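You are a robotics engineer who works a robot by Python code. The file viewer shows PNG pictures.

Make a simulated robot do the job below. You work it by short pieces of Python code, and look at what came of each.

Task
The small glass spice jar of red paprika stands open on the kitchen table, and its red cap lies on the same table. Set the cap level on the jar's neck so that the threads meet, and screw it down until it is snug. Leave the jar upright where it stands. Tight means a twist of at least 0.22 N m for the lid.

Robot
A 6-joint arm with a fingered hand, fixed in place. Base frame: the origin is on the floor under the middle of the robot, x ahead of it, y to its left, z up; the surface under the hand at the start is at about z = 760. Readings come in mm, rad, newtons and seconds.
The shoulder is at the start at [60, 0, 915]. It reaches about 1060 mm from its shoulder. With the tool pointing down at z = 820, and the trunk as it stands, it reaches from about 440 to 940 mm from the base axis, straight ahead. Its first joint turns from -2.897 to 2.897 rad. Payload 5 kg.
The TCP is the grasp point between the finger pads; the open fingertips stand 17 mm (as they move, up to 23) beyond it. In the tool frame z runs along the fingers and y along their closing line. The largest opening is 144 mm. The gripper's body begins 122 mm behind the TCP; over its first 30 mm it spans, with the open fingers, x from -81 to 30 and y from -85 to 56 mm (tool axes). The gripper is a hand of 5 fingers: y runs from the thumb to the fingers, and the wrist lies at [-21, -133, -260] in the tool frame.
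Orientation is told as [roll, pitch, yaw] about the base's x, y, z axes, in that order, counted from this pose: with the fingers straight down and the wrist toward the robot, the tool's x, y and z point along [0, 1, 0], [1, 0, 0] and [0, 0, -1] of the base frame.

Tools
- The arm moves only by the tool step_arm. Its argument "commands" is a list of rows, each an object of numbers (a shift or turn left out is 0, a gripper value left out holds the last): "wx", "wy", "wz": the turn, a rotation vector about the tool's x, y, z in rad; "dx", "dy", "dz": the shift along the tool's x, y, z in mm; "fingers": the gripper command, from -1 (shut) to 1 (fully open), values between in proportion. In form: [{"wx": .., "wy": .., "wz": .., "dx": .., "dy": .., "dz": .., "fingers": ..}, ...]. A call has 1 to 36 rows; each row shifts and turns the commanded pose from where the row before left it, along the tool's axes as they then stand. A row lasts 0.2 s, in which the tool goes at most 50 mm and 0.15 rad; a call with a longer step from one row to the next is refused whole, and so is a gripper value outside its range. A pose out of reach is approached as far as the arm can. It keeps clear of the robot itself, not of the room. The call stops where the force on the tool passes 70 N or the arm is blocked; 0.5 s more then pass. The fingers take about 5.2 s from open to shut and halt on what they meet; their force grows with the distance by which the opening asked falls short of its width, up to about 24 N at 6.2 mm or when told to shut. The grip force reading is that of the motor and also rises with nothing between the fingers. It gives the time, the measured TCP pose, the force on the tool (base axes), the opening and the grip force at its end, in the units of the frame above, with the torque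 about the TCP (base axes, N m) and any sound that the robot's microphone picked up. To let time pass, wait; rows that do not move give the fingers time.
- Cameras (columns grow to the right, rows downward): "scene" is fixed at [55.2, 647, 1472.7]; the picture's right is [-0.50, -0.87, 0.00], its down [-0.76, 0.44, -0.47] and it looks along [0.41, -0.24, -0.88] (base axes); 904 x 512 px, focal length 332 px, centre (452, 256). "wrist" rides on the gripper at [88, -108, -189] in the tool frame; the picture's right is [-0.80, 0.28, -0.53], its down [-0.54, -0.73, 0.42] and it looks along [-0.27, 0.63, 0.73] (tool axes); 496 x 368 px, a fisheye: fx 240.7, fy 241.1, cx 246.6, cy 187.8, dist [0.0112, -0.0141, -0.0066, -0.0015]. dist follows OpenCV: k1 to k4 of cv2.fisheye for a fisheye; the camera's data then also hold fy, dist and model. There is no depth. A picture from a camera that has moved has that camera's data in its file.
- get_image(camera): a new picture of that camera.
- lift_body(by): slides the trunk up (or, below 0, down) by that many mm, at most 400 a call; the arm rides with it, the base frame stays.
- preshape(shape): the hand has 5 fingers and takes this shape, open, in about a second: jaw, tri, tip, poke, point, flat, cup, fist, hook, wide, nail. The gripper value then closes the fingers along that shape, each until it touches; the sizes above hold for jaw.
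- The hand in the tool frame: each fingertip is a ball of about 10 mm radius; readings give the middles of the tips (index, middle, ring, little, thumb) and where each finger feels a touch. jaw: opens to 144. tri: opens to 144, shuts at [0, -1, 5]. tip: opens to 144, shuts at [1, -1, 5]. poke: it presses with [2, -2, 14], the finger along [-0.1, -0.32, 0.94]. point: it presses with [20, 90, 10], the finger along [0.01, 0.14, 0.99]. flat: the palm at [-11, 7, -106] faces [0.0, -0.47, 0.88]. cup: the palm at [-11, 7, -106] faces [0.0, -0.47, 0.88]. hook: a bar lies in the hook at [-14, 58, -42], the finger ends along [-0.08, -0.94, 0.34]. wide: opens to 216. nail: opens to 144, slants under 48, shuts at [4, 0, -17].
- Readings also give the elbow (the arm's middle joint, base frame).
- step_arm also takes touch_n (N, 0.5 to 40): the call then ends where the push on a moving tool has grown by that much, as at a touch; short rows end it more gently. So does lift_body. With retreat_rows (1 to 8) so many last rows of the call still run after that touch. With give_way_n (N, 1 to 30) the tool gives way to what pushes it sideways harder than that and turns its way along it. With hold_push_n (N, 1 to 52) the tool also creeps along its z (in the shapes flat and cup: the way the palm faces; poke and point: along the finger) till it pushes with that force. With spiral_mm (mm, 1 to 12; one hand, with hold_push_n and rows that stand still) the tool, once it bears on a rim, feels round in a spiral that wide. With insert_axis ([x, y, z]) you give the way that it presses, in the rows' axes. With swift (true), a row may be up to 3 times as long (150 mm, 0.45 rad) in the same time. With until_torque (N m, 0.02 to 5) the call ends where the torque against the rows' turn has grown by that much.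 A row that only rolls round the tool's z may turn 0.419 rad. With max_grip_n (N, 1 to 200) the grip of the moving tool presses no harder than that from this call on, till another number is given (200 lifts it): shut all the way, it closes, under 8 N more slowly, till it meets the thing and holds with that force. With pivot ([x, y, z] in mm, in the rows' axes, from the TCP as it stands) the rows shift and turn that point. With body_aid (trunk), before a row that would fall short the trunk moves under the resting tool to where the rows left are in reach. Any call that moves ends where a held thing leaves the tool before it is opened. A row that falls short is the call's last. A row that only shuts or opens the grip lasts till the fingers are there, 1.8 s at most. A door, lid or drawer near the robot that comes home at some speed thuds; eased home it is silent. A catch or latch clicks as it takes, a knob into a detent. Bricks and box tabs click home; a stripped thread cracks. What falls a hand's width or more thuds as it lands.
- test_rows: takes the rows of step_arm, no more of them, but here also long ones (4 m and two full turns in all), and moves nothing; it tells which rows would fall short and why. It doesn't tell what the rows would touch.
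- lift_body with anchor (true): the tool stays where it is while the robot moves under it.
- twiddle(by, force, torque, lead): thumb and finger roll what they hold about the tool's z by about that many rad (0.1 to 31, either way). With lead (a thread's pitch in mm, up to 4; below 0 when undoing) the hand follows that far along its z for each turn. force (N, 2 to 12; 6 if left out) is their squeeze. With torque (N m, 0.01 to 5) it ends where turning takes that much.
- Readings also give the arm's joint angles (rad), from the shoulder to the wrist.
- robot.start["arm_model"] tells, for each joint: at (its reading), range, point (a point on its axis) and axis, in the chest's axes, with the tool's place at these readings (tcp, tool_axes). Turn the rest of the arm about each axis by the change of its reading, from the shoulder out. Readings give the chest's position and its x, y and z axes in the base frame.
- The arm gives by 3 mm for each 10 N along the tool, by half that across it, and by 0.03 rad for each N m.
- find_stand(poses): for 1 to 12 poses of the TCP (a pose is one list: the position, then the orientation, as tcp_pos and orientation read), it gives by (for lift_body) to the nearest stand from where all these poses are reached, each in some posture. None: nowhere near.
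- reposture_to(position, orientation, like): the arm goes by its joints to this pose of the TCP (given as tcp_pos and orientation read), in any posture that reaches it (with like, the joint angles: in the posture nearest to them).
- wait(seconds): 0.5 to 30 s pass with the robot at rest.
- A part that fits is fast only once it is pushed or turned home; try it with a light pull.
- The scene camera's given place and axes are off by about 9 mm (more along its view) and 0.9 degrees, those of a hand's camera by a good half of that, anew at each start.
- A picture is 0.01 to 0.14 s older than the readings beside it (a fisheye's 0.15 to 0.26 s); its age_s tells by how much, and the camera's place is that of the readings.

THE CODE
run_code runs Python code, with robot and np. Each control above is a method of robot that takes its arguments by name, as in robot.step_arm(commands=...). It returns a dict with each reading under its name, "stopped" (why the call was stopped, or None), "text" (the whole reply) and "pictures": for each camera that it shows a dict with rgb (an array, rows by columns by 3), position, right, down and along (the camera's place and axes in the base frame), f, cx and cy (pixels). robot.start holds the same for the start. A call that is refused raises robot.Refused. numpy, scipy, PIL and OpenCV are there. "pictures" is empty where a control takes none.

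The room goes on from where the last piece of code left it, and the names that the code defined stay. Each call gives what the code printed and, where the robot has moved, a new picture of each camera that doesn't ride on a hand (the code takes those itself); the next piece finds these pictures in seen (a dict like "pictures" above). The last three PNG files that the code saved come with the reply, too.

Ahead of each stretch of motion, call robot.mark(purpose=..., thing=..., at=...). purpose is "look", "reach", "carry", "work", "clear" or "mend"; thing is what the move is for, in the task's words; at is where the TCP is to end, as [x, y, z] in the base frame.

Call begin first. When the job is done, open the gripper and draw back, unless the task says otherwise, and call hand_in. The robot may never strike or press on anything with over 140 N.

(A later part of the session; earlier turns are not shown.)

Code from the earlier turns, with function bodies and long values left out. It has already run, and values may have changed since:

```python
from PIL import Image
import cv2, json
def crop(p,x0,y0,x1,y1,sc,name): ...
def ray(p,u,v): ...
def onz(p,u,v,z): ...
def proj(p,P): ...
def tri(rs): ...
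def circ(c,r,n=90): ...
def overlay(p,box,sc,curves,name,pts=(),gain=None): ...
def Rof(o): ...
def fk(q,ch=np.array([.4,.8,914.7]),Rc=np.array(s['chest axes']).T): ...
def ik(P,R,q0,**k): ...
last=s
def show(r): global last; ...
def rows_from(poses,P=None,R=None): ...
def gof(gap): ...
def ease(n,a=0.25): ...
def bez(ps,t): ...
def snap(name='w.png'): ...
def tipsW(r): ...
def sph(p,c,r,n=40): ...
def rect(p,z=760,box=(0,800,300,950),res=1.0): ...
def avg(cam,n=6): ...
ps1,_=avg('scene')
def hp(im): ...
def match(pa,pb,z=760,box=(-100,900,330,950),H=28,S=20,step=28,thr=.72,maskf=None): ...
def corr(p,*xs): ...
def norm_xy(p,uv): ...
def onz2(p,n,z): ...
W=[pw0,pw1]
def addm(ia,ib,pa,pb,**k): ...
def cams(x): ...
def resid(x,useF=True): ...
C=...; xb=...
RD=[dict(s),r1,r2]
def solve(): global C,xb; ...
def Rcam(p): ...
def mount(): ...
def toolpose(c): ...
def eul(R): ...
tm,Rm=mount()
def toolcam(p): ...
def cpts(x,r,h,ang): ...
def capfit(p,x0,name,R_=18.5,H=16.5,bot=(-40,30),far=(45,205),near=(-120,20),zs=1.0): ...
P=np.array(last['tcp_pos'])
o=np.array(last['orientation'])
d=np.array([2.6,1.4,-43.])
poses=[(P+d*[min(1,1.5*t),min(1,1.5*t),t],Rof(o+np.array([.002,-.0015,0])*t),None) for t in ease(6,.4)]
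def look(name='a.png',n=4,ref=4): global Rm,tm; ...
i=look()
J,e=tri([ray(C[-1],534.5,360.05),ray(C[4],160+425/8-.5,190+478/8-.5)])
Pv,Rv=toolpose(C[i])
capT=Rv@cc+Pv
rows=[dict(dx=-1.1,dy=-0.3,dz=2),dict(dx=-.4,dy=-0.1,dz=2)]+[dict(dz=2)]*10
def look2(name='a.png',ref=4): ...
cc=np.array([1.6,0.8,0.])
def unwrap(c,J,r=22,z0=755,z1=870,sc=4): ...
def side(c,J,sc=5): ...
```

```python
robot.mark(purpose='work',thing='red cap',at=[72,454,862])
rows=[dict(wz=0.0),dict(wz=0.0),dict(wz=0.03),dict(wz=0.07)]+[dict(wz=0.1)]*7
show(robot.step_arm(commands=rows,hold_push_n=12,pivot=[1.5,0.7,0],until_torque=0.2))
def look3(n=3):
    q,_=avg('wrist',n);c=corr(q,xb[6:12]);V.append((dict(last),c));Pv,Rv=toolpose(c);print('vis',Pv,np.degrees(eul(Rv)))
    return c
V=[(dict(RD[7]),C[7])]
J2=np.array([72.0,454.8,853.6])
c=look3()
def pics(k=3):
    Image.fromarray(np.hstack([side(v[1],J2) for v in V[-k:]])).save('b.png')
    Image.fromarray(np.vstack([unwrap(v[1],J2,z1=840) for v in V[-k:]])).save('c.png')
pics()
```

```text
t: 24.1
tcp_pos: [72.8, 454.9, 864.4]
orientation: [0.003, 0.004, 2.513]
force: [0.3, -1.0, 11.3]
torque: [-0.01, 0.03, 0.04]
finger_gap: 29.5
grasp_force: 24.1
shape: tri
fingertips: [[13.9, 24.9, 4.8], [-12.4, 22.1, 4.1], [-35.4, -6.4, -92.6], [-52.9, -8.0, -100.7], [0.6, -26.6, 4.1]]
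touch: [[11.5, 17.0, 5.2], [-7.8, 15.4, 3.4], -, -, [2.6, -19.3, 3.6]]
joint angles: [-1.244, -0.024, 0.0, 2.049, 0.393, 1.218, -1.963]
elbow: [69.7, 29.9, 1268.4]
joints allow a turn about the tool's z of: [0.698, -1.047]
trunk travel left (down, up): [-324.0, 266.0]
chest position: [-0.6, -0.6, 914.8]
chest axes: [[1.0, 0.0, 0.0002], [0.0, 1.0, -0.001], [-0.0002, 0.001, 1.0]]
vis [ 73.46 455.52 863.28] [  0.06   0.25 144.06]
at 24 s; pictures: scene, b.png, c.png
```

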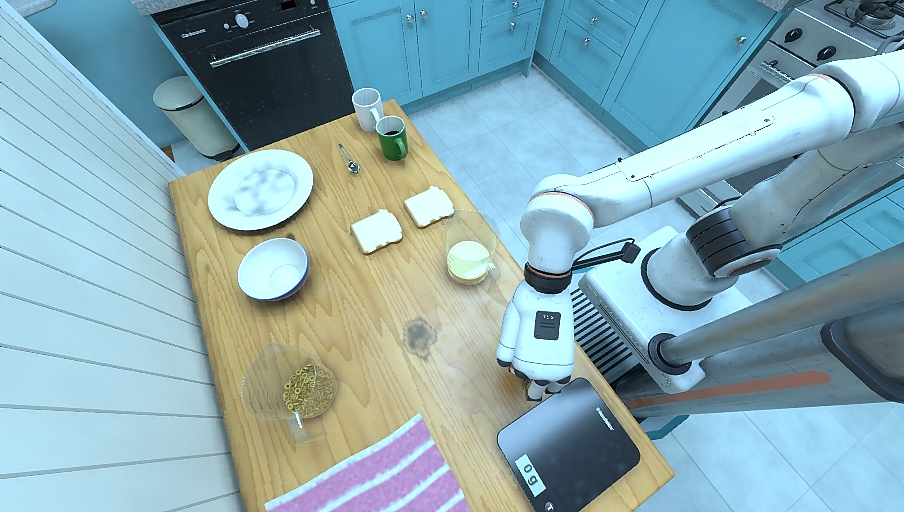

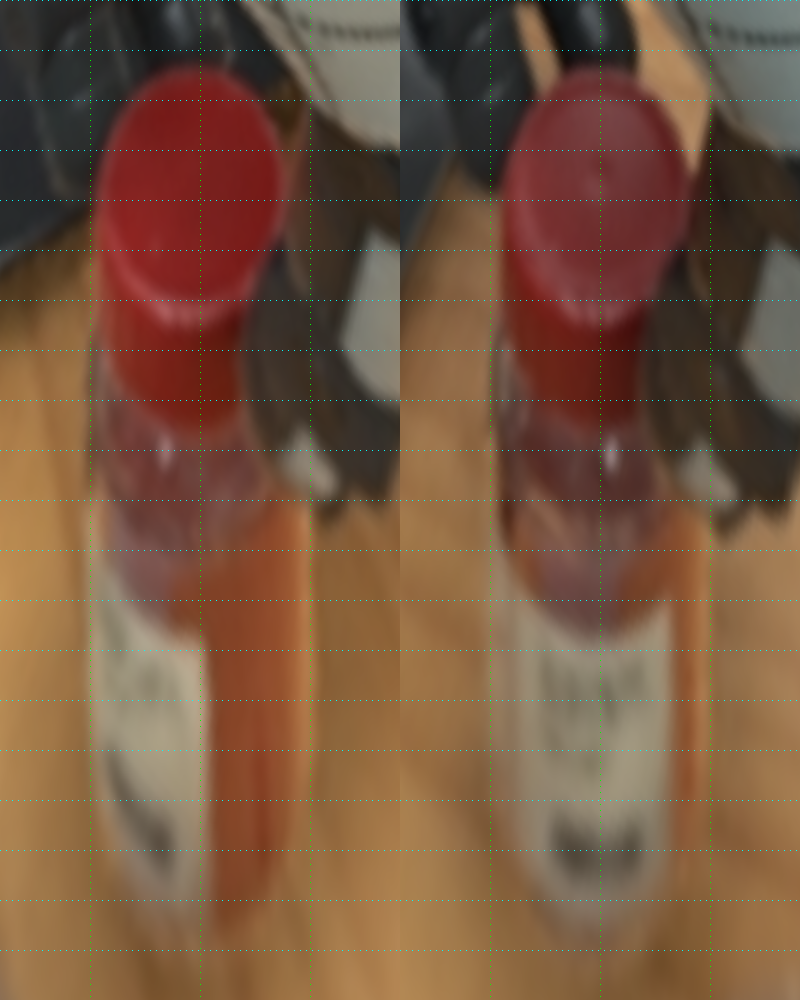

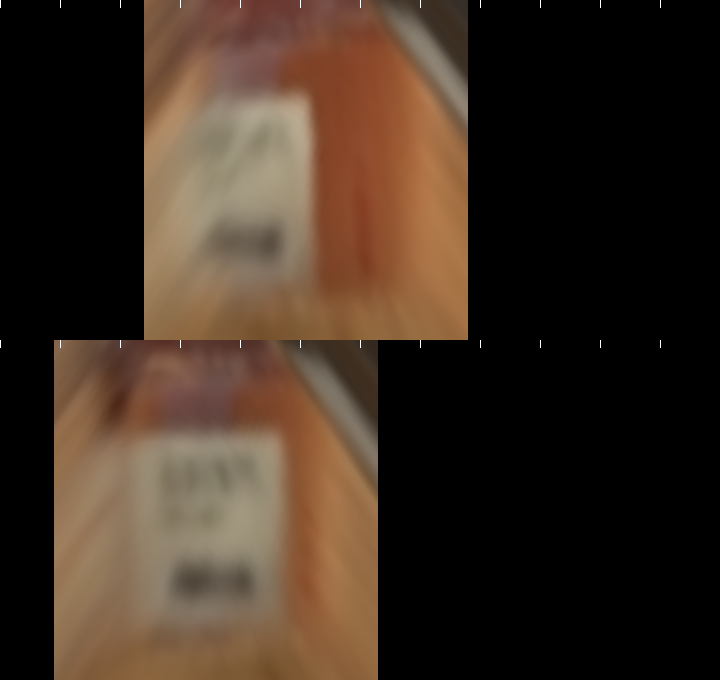

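```python
rows=[dict(wz=0.0),dict(wz=0.0),dict(wz=0.03),dict(wz=0.07)]+[dict(wz=0.1)]*19+[dict(wz=.06)]
tr=robot.test_rows(commands=rows);print(tr['text'])
if 'every row' in tr['text']:
    show(robot.step_arm(commands=rows,hold_push_n=20,pivot=[1.5,0.7,0],until_torque=0.15))
    c=look3();pics()
    q,_=avg('scene',3);crop(q,490,320,590,410,10,'a.png')
```

```text
every row is in reach
fingertips at the last pose, as now bent (base frame): [[90.0, 477.0, 854.0], [99.0, 453.0, 855.0], [83.0, 420.0, 952.0], [89.0, 404.0, 960.0], [48.0, 444.0, 855.0]]
t: 29.3
tcp_pos: [71.0, 454.4, 862.2]
orientation: [0.012, -0.011, 0.457]
force: [-2.4, -0.3, 19.7]
torque: [0.05, 0.0, 0.05]
finger_gap: 29.7
grasp_force: 24.0
shape: tri
fingertips: [[12.8, 24.5, 5.2], [-12.0, 21.7, 3.7], [-35.4, -6.4, -92.6], [-52.9, -8.0, -100.7], [-0.8, -26.3, 3.9]]
touch: [[10.8, 17.8, 4.7], [-8.3, 15.8, 3.9], -, -, [0.1, -19.5, 4.0]]
joint angles: [-1.833, -0.108, 0.0, 2.149, -1.096, 1.271, 1.384]
elbow: [56.8, 0.1, 1269.5]
joints allow a turn about the tool's z of: [0.175, -0.873]
trunk travel left (down, up): [-324.0, 266.0]
chest position: [-0.3, -0.2, 915.1]
chest axes: [[1.0, 0.0, 0.0008], [0.0, 1.0, -0.0008], [-0.0008, 0.0008, 1.0]]
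vis [ 70.69 455.48 861.25] [ 0.62 -0.54 26.09]
at 29 s; pictures: scene, b.png, c.png, a.png
```

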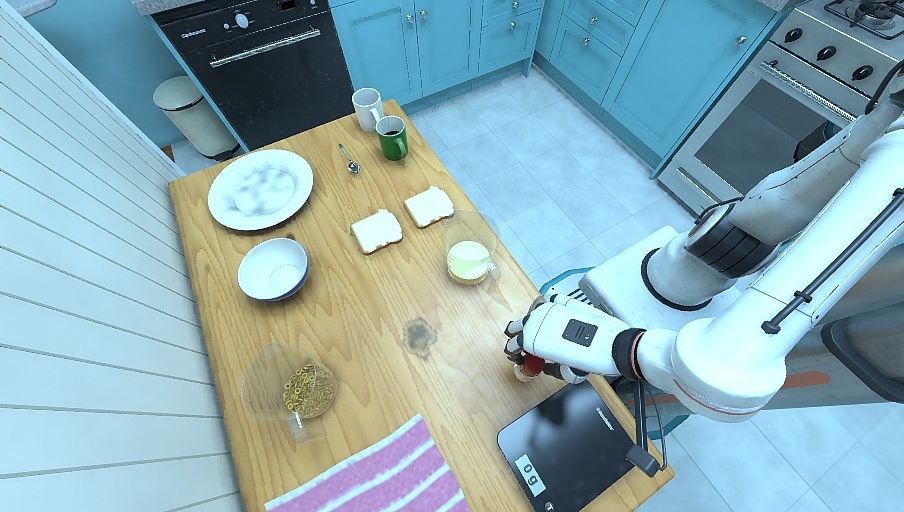

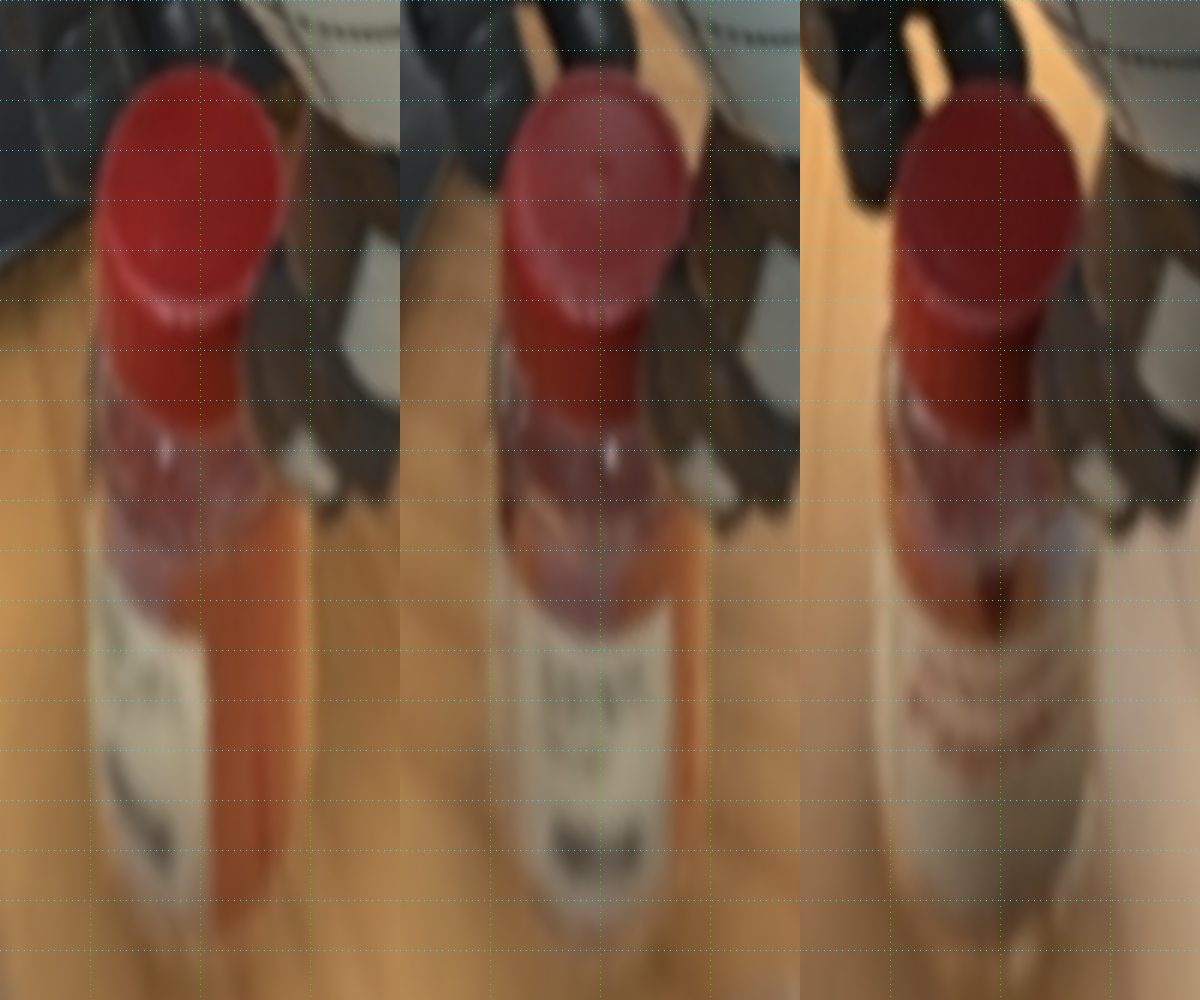

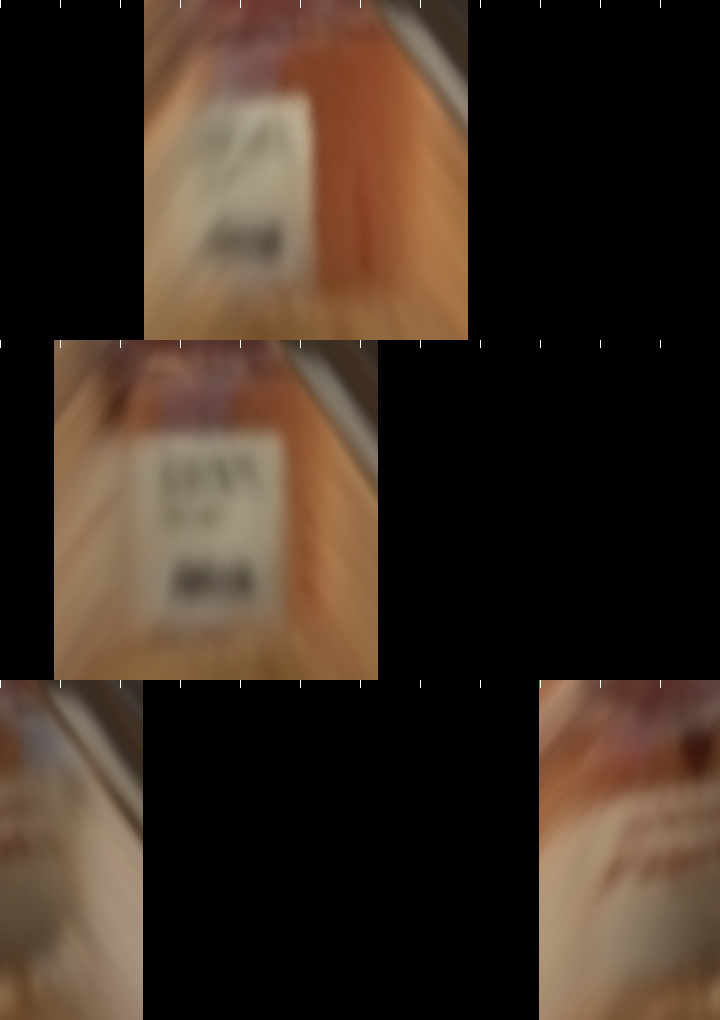

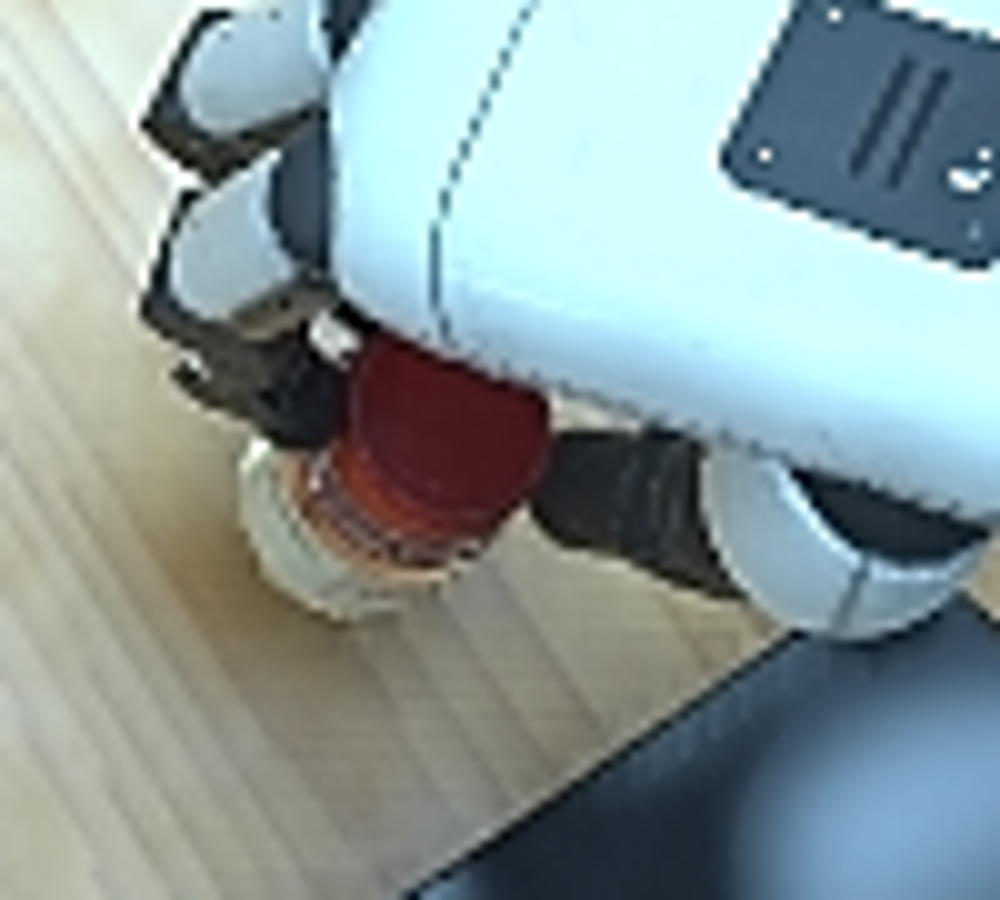

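```python
cs0=corr(ps1,xb[:6]);cs1=corr(q,xb[:6])
J3=np.array([71.0,456.8,853.6])
ims=[unwrap(cs0,J+[0,-1,0],z1=840),unwrap(cs1,J3+[0,-1,0],z1=840),unwrap(V[-1][1],J3,z1=840)]
Image.fromarray(np.vstack([np.hstack([im[:,360:],im[:,:360]]) for im in ims])).save('c.png')
overlay(cs1,(505,335,555,390),16,[circ([J3[0],J3[1],863],18.5),circ([J3[0],J3[1],846],18.5),circ([J3[0],J3[1],760],22)],'b.png')
crop(V[-1][1],0,0,496,368,2,'w.png')
```

```text
at 29 s; pictures: c.png, b.png, w.png
```

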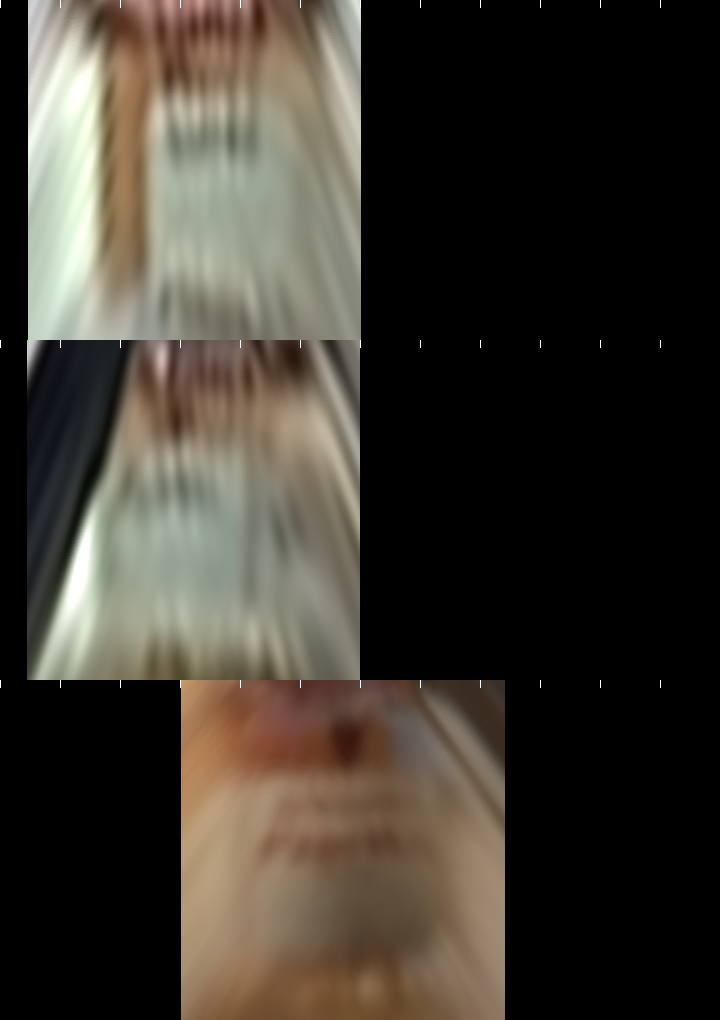

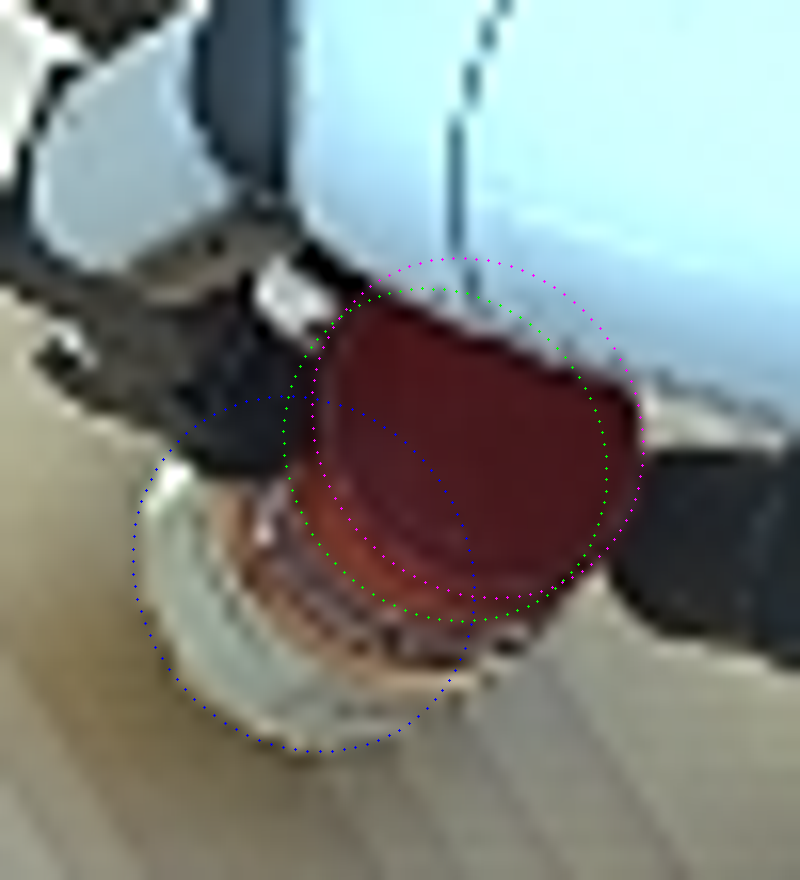

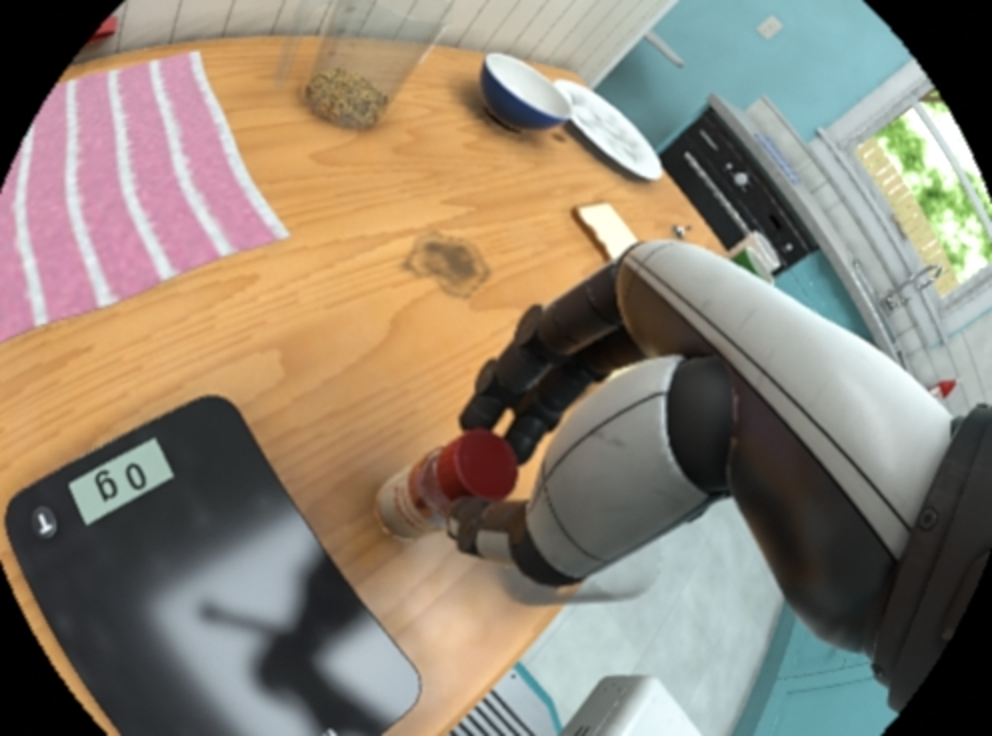

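```python
robot.mark(purpose='work',thing='red cap',at=[72,456,861])
def swingback(up,ang,shift=(0,0),n=15,gap=52):
    rows=[dict(dz=-up/2),dict(dz=-up/2),dict(fingers=gof(gap))]
    psi=last['orientation'][2];ts=np.diff(np.r_[0,ease(n,.2)])
    for dt in ts:
        d=Rof([0,0,psi]).T@np.r_[shift,0]*dt
        rows.append(dict(wz=float(-ang*dt),dx=float(d[0]),dy=float(d[1])));psi+=ang*dt
    return rows
rows=swingback(5.5,2.88,(-1,2))
show(robot.step_arm(commands=rows,pivot=[1.5,0.7,0]))
c=look3();J2=J3;pics()
Pv,Rv=toolpose(c);capT=Rv@cc+Pv;capT[2]=863.5
overlay(c,(168,193,278,293),10,[circ(capT,18.5),circ(capT-[0,0,17],18.5),circ([capT[0],capT[1],760],22)],'a.png')
```

```text
t: 34.6
tcp_pos: [71.1, 457.2, 857.5]
orientation: [-0.001, 0.002, -2.947]
force: [0.8, -0.3, -0.2]
torque: [-0.05, -0.03, -0.02]
finger_gap: 52.8
grasp_force: 0.0
shape: tri
fingertips: [[12.9, 36.7, 5.0], [-12.9, 36.0, 5.4], [-36.0, -9.8, -79.3], [-52.1, -12.5, -88.0], [0.0, -38.0, 3.7]]
joint angles: [-1.302, 0.258, 0.0, 1.723, 0.005, 1.805, -2.742]
elbow: [93.6, 124.2, 1246.6]
joints allow a turn about the tool's z of: [1.571, -0.175]
trunk travel left (down, up): [-324.0, 266.0]
chest position: [0.5, 1.0, 915.7]
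chest axes: [[1.0, 0.0, 0.0002], [0.0, 1.0, -0.0019], [-0.0002, 0.0019, 1.0]]
vis [ 71.36 456.57 856.73] [  -0.08    0.17 -168.8 ]
at 35 s; pictures: scene, b.png, c.png, a.png
```

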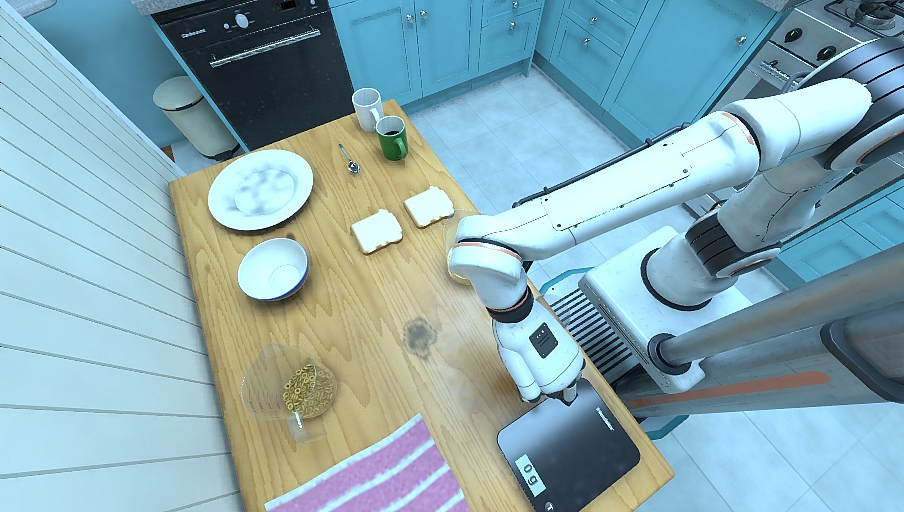

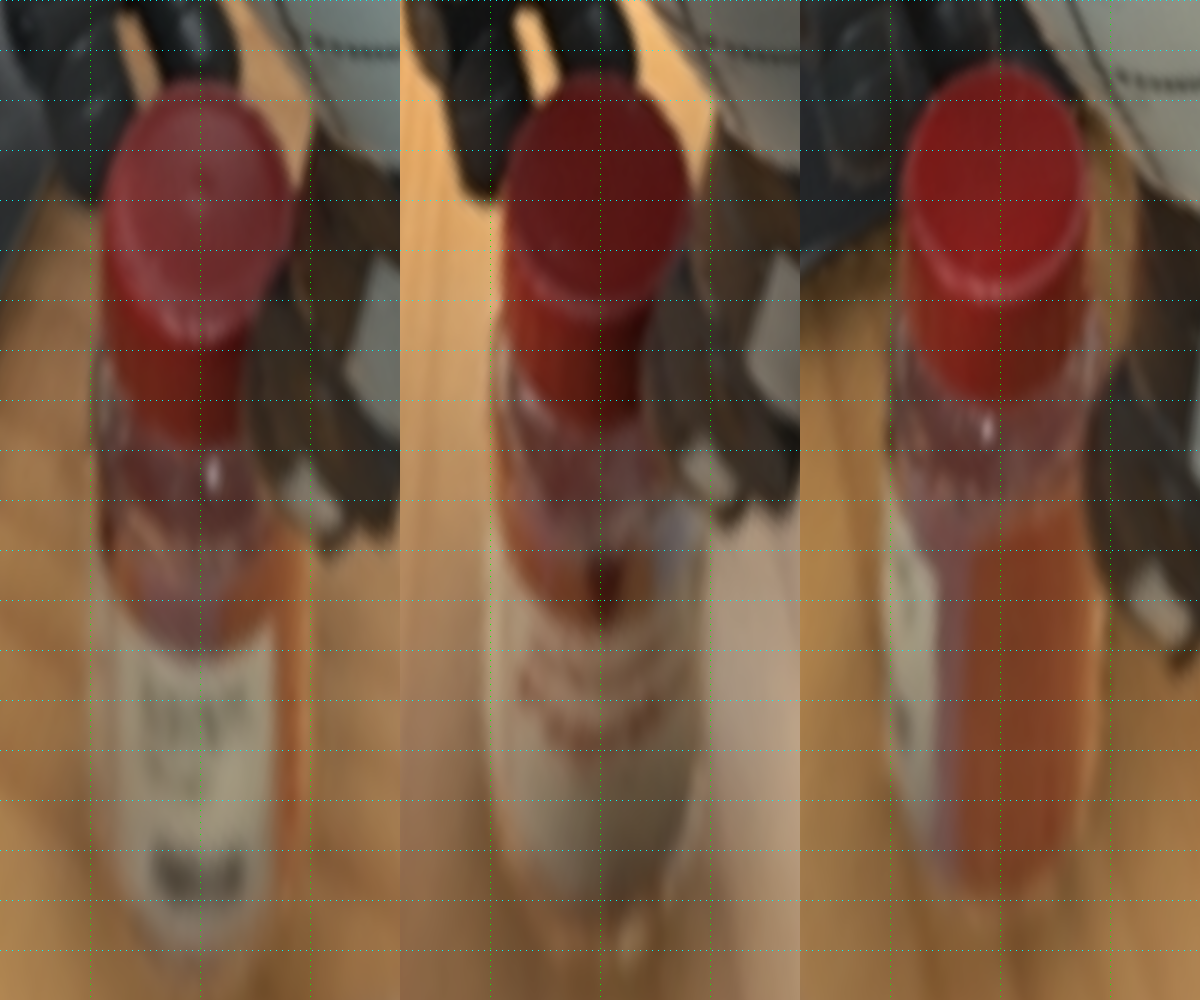

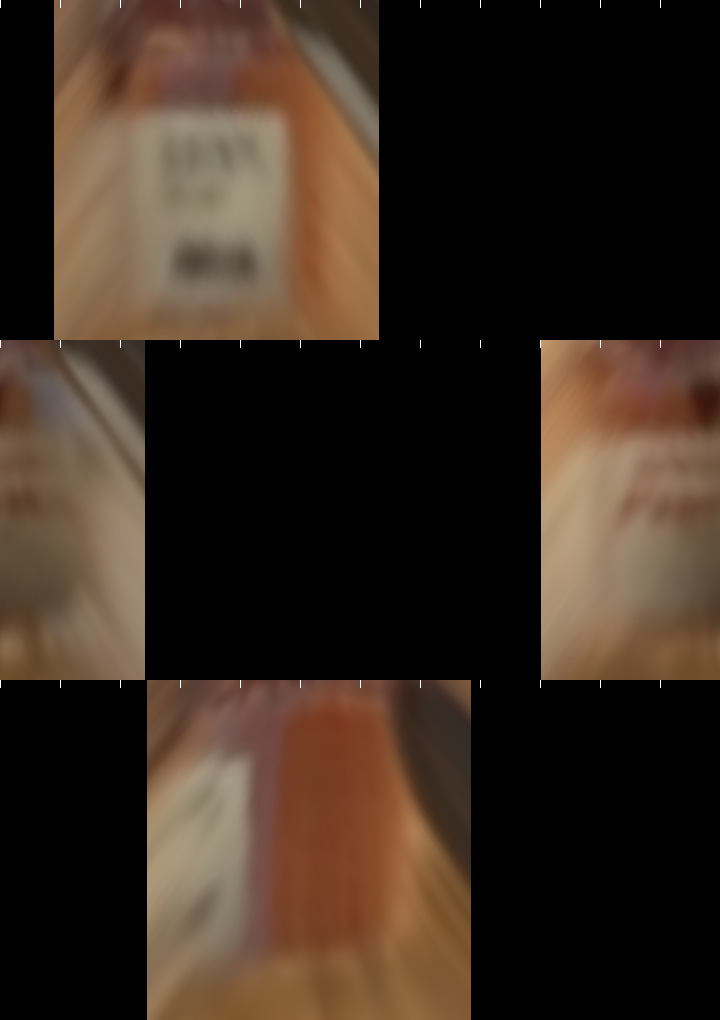

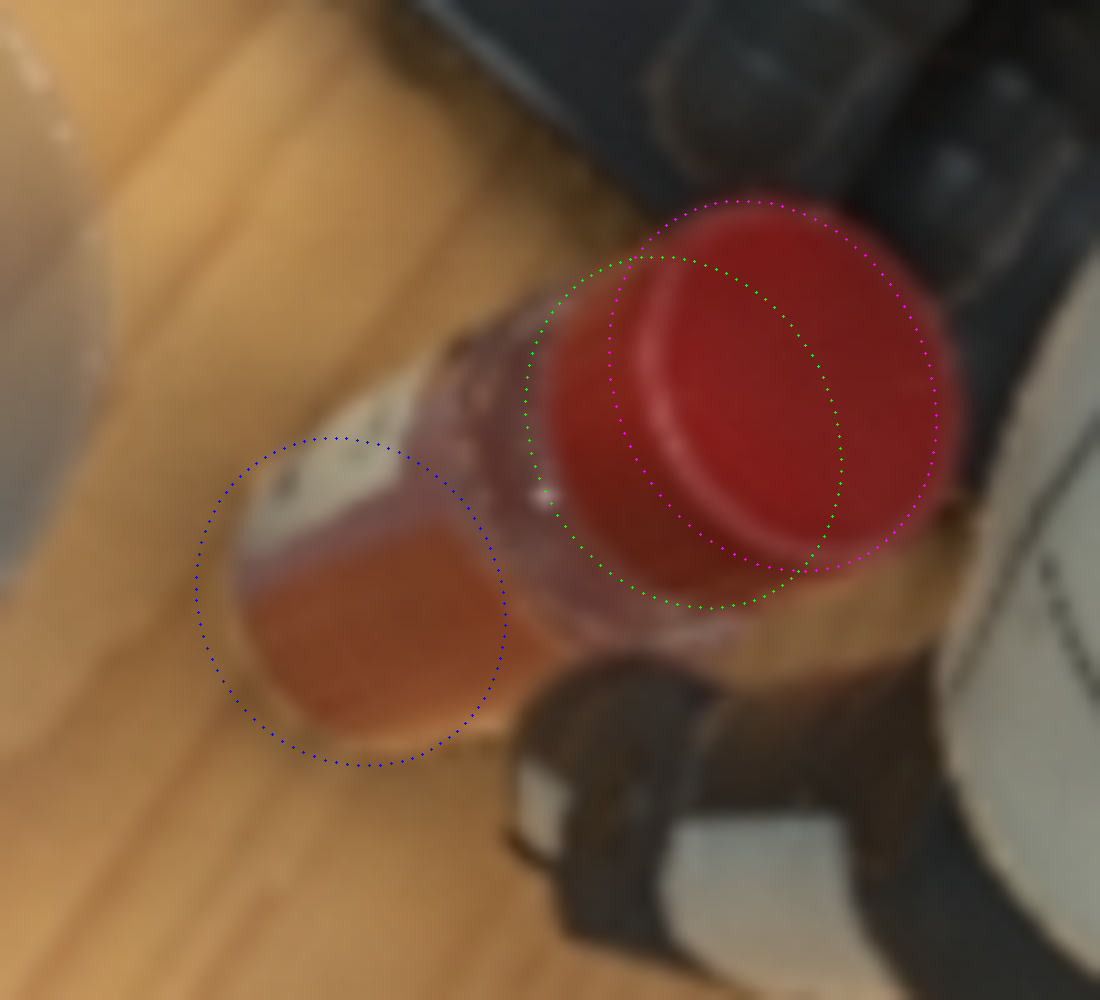

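```python
d=Rof(last['orientation']).T@np.array([-2.5,1.7,3.0])
rows=[dict(dx=float(d[0]/2),dy=float(d[1]/2),dz=float(d[2]/2),fingers=gof(g_)) for g_ in (47,42)]+[dict(fingers=-1)]
show(robot.step_arm(commands=rows))
c=look3();J2=np.array([68.3,457.0,853.6]);pics()
```

```text
t: 36.4
tcp_pos: [69.1, 460.4, 860.6]
orientation: [0.005, 0.004, -2.95]
force: [0.4, 0.0, -0.3]
torque: [-0.02, 0.01, 0.0]
finger_gap: 33.9
grasp_force: 24.0
shape: tri
fingertips: [[12.6, 27.7, 5.0], [-12.0, 25.2, 4.8], [-35.0, -9.3, -90.5], [-51.9, -10.7, -97.4], [0.9, -24.1, 3.0]]
touch: [[7.5, 20.3, 5.1], [-9.1, 19.8, 4.4], -, -, [1.4, -16.0, 2.7]]
joint angles: [-1.307, 0.26, 0.0, 1.712, 0.002, 1.813, -2.733]
elbow: [94.5, 123.5, 1248.0]
joints allow a turn about the tool's z of: [1.571, -0.175]
trunk travel left (down, up): [-324.0, 266.0]
chest position: [0.5, 0.9, 915.7]
chest axes: [[1.0, 0.0, 0.0002], [0.0, 1.0, -0.0018], [-0.0002, 0.0018, 1.0]]
vis [ 69.93 458.6  860.01] [   0.18    0.19 -169.02]
at 36 s; pictures: scene, b.png, c.png
```

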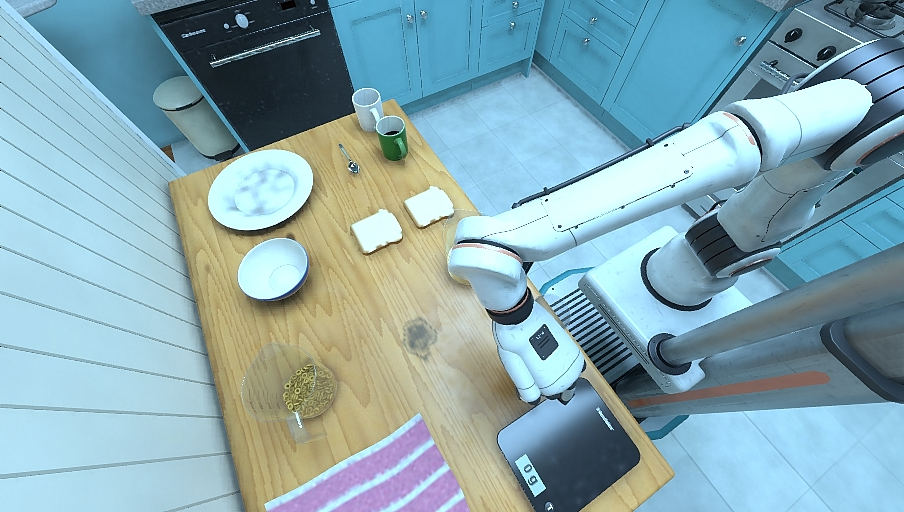

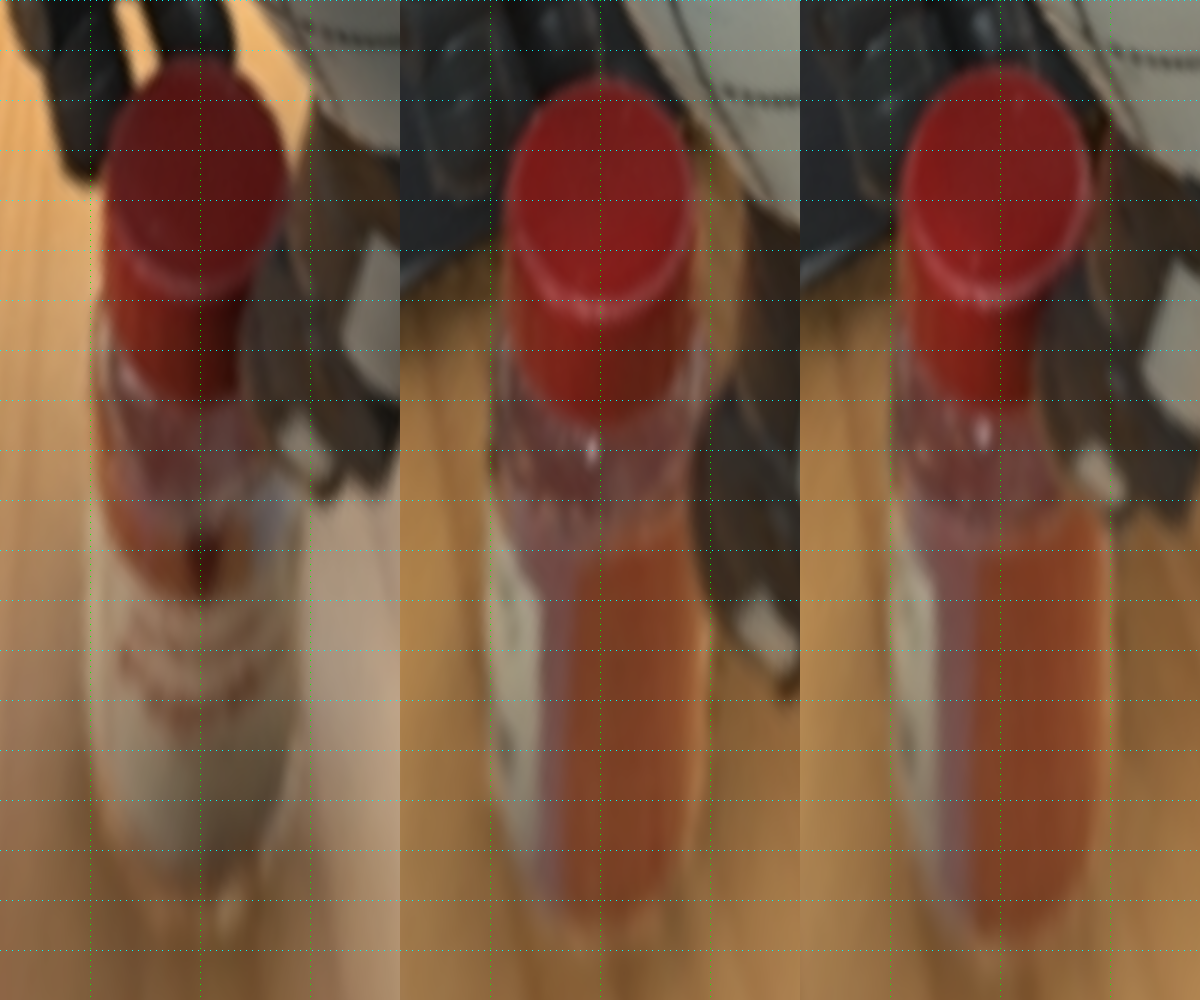

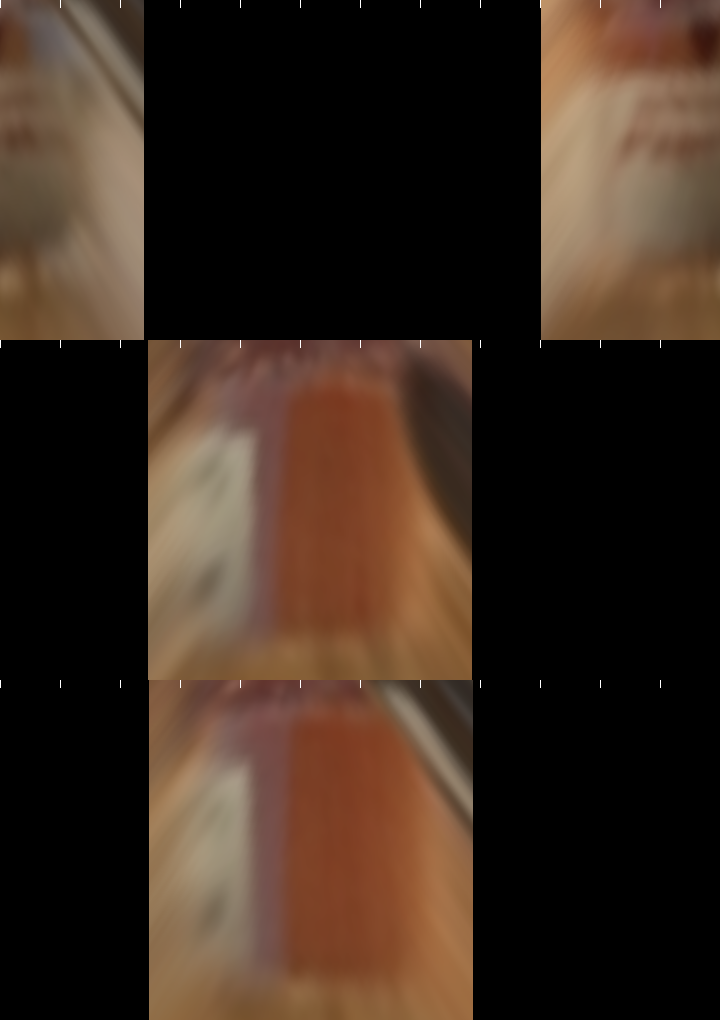

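```python
piv=[1.0,2.8,0]
rows=[dict(wz=0.0)]*5+[dict(wz=0.03),dict(wz=0.07)]+[dict(wz=0.1)]*27+[dict(wz=.05)]
show(robot.step_arm(commands=rows,hold_push_n=28,pivot=piv,until_torque=0.18))
c=look3();pics()
q,_=avg('scene',3);crop(q,490,320,590,410,10,'a.png')
```

```text
t: 44.4
tcp_pos: [63.5, 457.3, 856.1]
orientation: [0.009, -0.012, 0.49]
force: [-0.9, 1.1, 28.2]
torque: [0.03, -0.04, 0.19]
finger_gap: 35.1
grasp_force: 24.0
shape: tri
fingertips: [[12.2, 25.3, 6.0], [-12.3, 25.1, 3.8], [-36.5, -7.1, -93.6], [-52.8, -6.9, -99.6], [-6.2, -25.0, 2.4]]
touch: [[10.7, 19.4, 3.4], [-7.8, 18.9, 3.3], -, -, [-3.9, -17.3, 3.0]]
joint angles: [-1.845, -0.093, 0.0, 2.149, -1.096, 1.241, 1.389]
elbow: [59.7, 4.5, 1269.3]
joints allow a turn about the tool's z of: [0.0, -0.873]
trunk travel left (down, up): [-324.0, 266.0]
chest position: [-0.4, 1.7, 915.2]
chest axes: [[1.0, 0.0, 0.0007], [0.0, 1.0, -0.0004], [-0.0007, 0.0004, 1.0]]
vis [ 63.98 459.97 855.45] [ 0.52 -0.57 28.04]
at 44 s; pictures: scene, b.png, c.png, a.png
```

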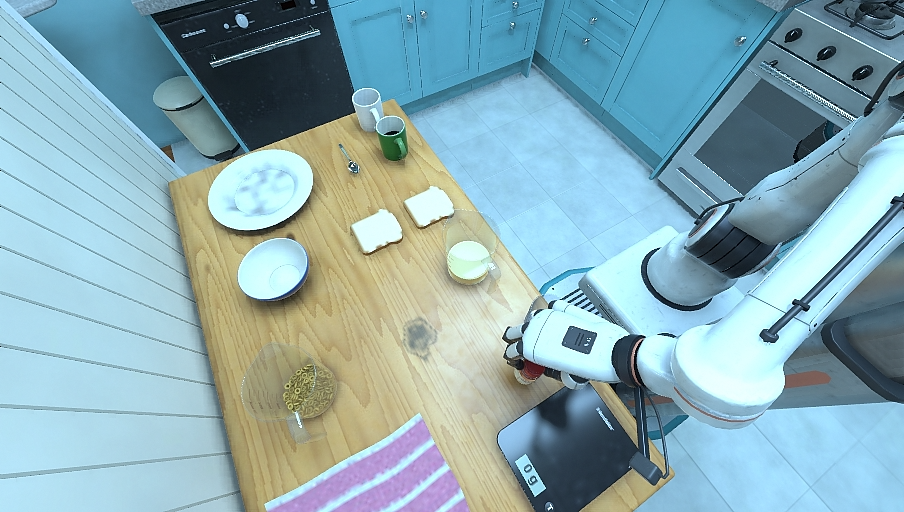

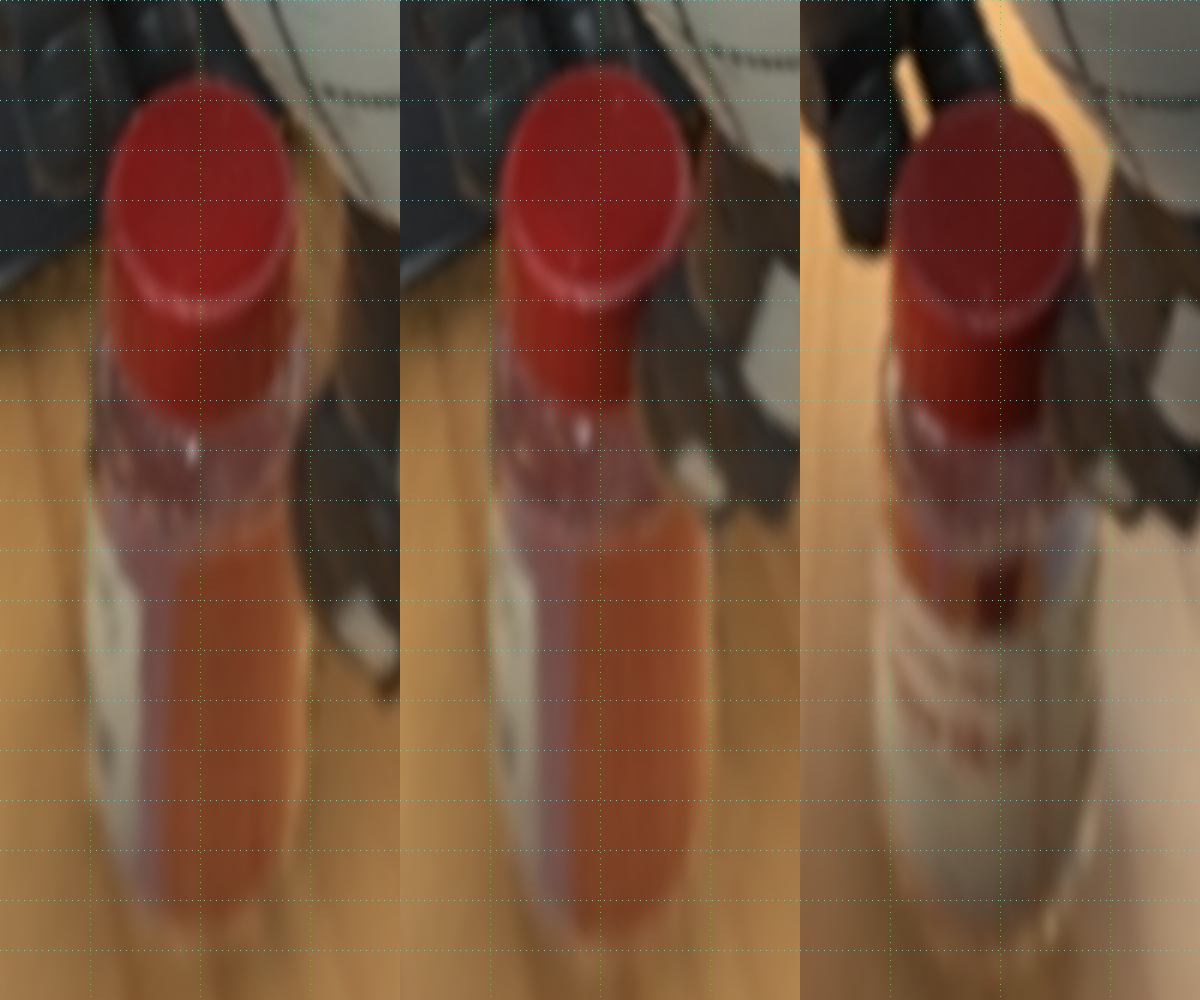

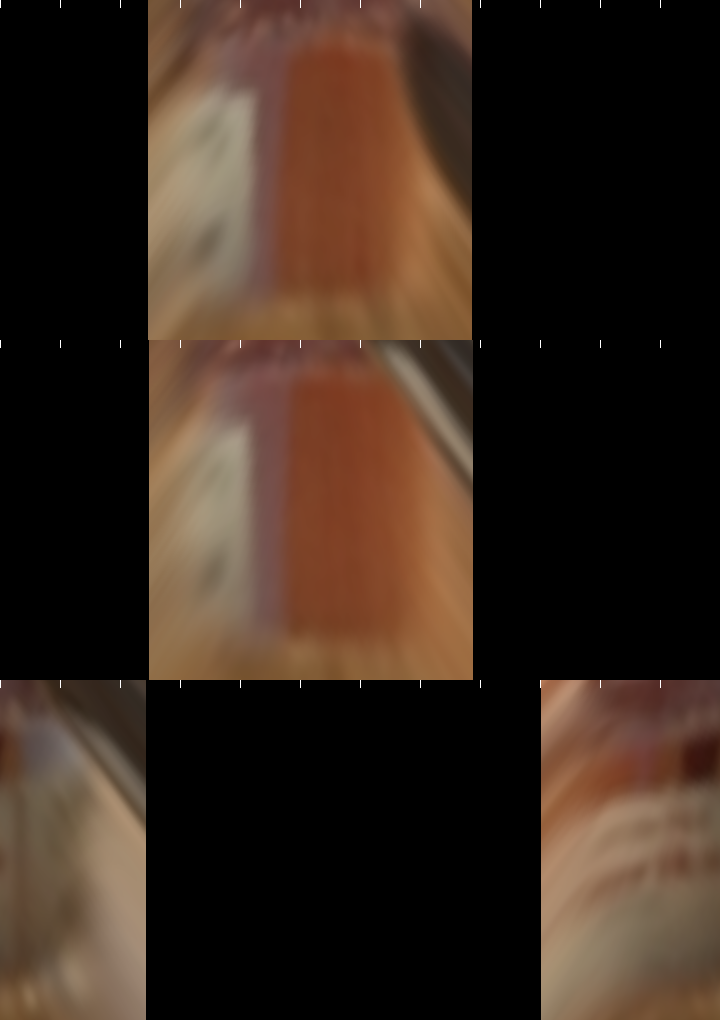

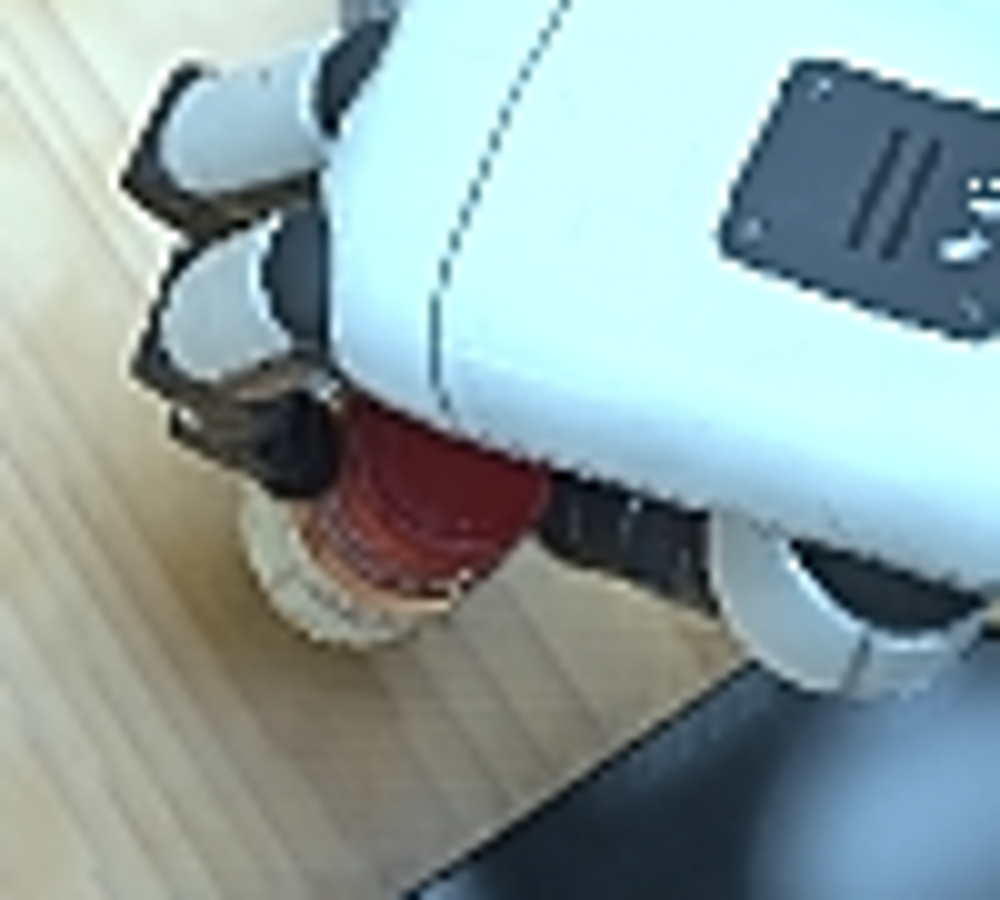

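```python
robot.mark(purpose='work',thing='red cap',at=[71,452,858])
rows=[dict(wz=-0.04),dict(wz=-0.05),dict(wz=-0.04),dict(wz=-0.03),dict(wz=-0.03)]
psi=last['orientation'][2]+0.19
for dt in np.diff(np.r_[0,ease(12,.2)]):
    d=Rof([0,0,psi]).T@np.array([4,-5,0.])*dt
    rows.append(dict(wz=float(-1.35*dt),dx=float(d[0]),dy=float(d[1])));psi+=1.35*dt
print(max(abs(r['wz']) for r in rows))
show(robot.step_arm(commands=rows,hold_push_n=2,pivot=[0.3,2.3,0]))
c=look3();Pv,Rv=toolpose(c);J2=Pv+Rv@np.array([0.5,2.5,0]);print(J2);pics(2)
```

```text
0.13965517241379324
t: 48.1
tcp_pos: [71.1, 450.7, 858.8]
orientation: [-0.007, -0.002, 2.022]
force: [0.7, 1.2, 2.7]
torque: [0.1, 0.09, -0.03]
finger_gap: 33.0
grasp_force: 24.1
shape: tri
fingertips: [[12.8, 25.2, 4.8], [-11.3, 24.7, 5.2], [-35.8, -6.4, -93.1], [-51.4, -6.8, -99.8], [-5.5, -24.4, 3.0]]
touch: [[9.2, 20.3, 5.4], [-8.0, 20.0, 4.2], -, -, [-3.1, -17.1, 3.0]]
joint angles: [-1.316, -0.208, 0.0, 2.248, 0.449, 0.801, -1.347]
elbow: [51.9, -32.5, 1270.3]
joints allow a turn about the tool's z of: [0.175, -1.571]
trunk travel left (down, up): [-324.0, 266.0]
chest position: [-0.1, 0.8, 915.6]
chest axes: [[1.0, 0.0, 0.0003], [0.0, 1.0, -0.0013], [-0.0003, 0.0013, 1.0]]
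vis [ 70.63 451.19 857.98] [ -0.36   0.01 115.92]
[ 69.09 453.22 857.97]
at 48 s; pictures: scene, b.png, c.png
```

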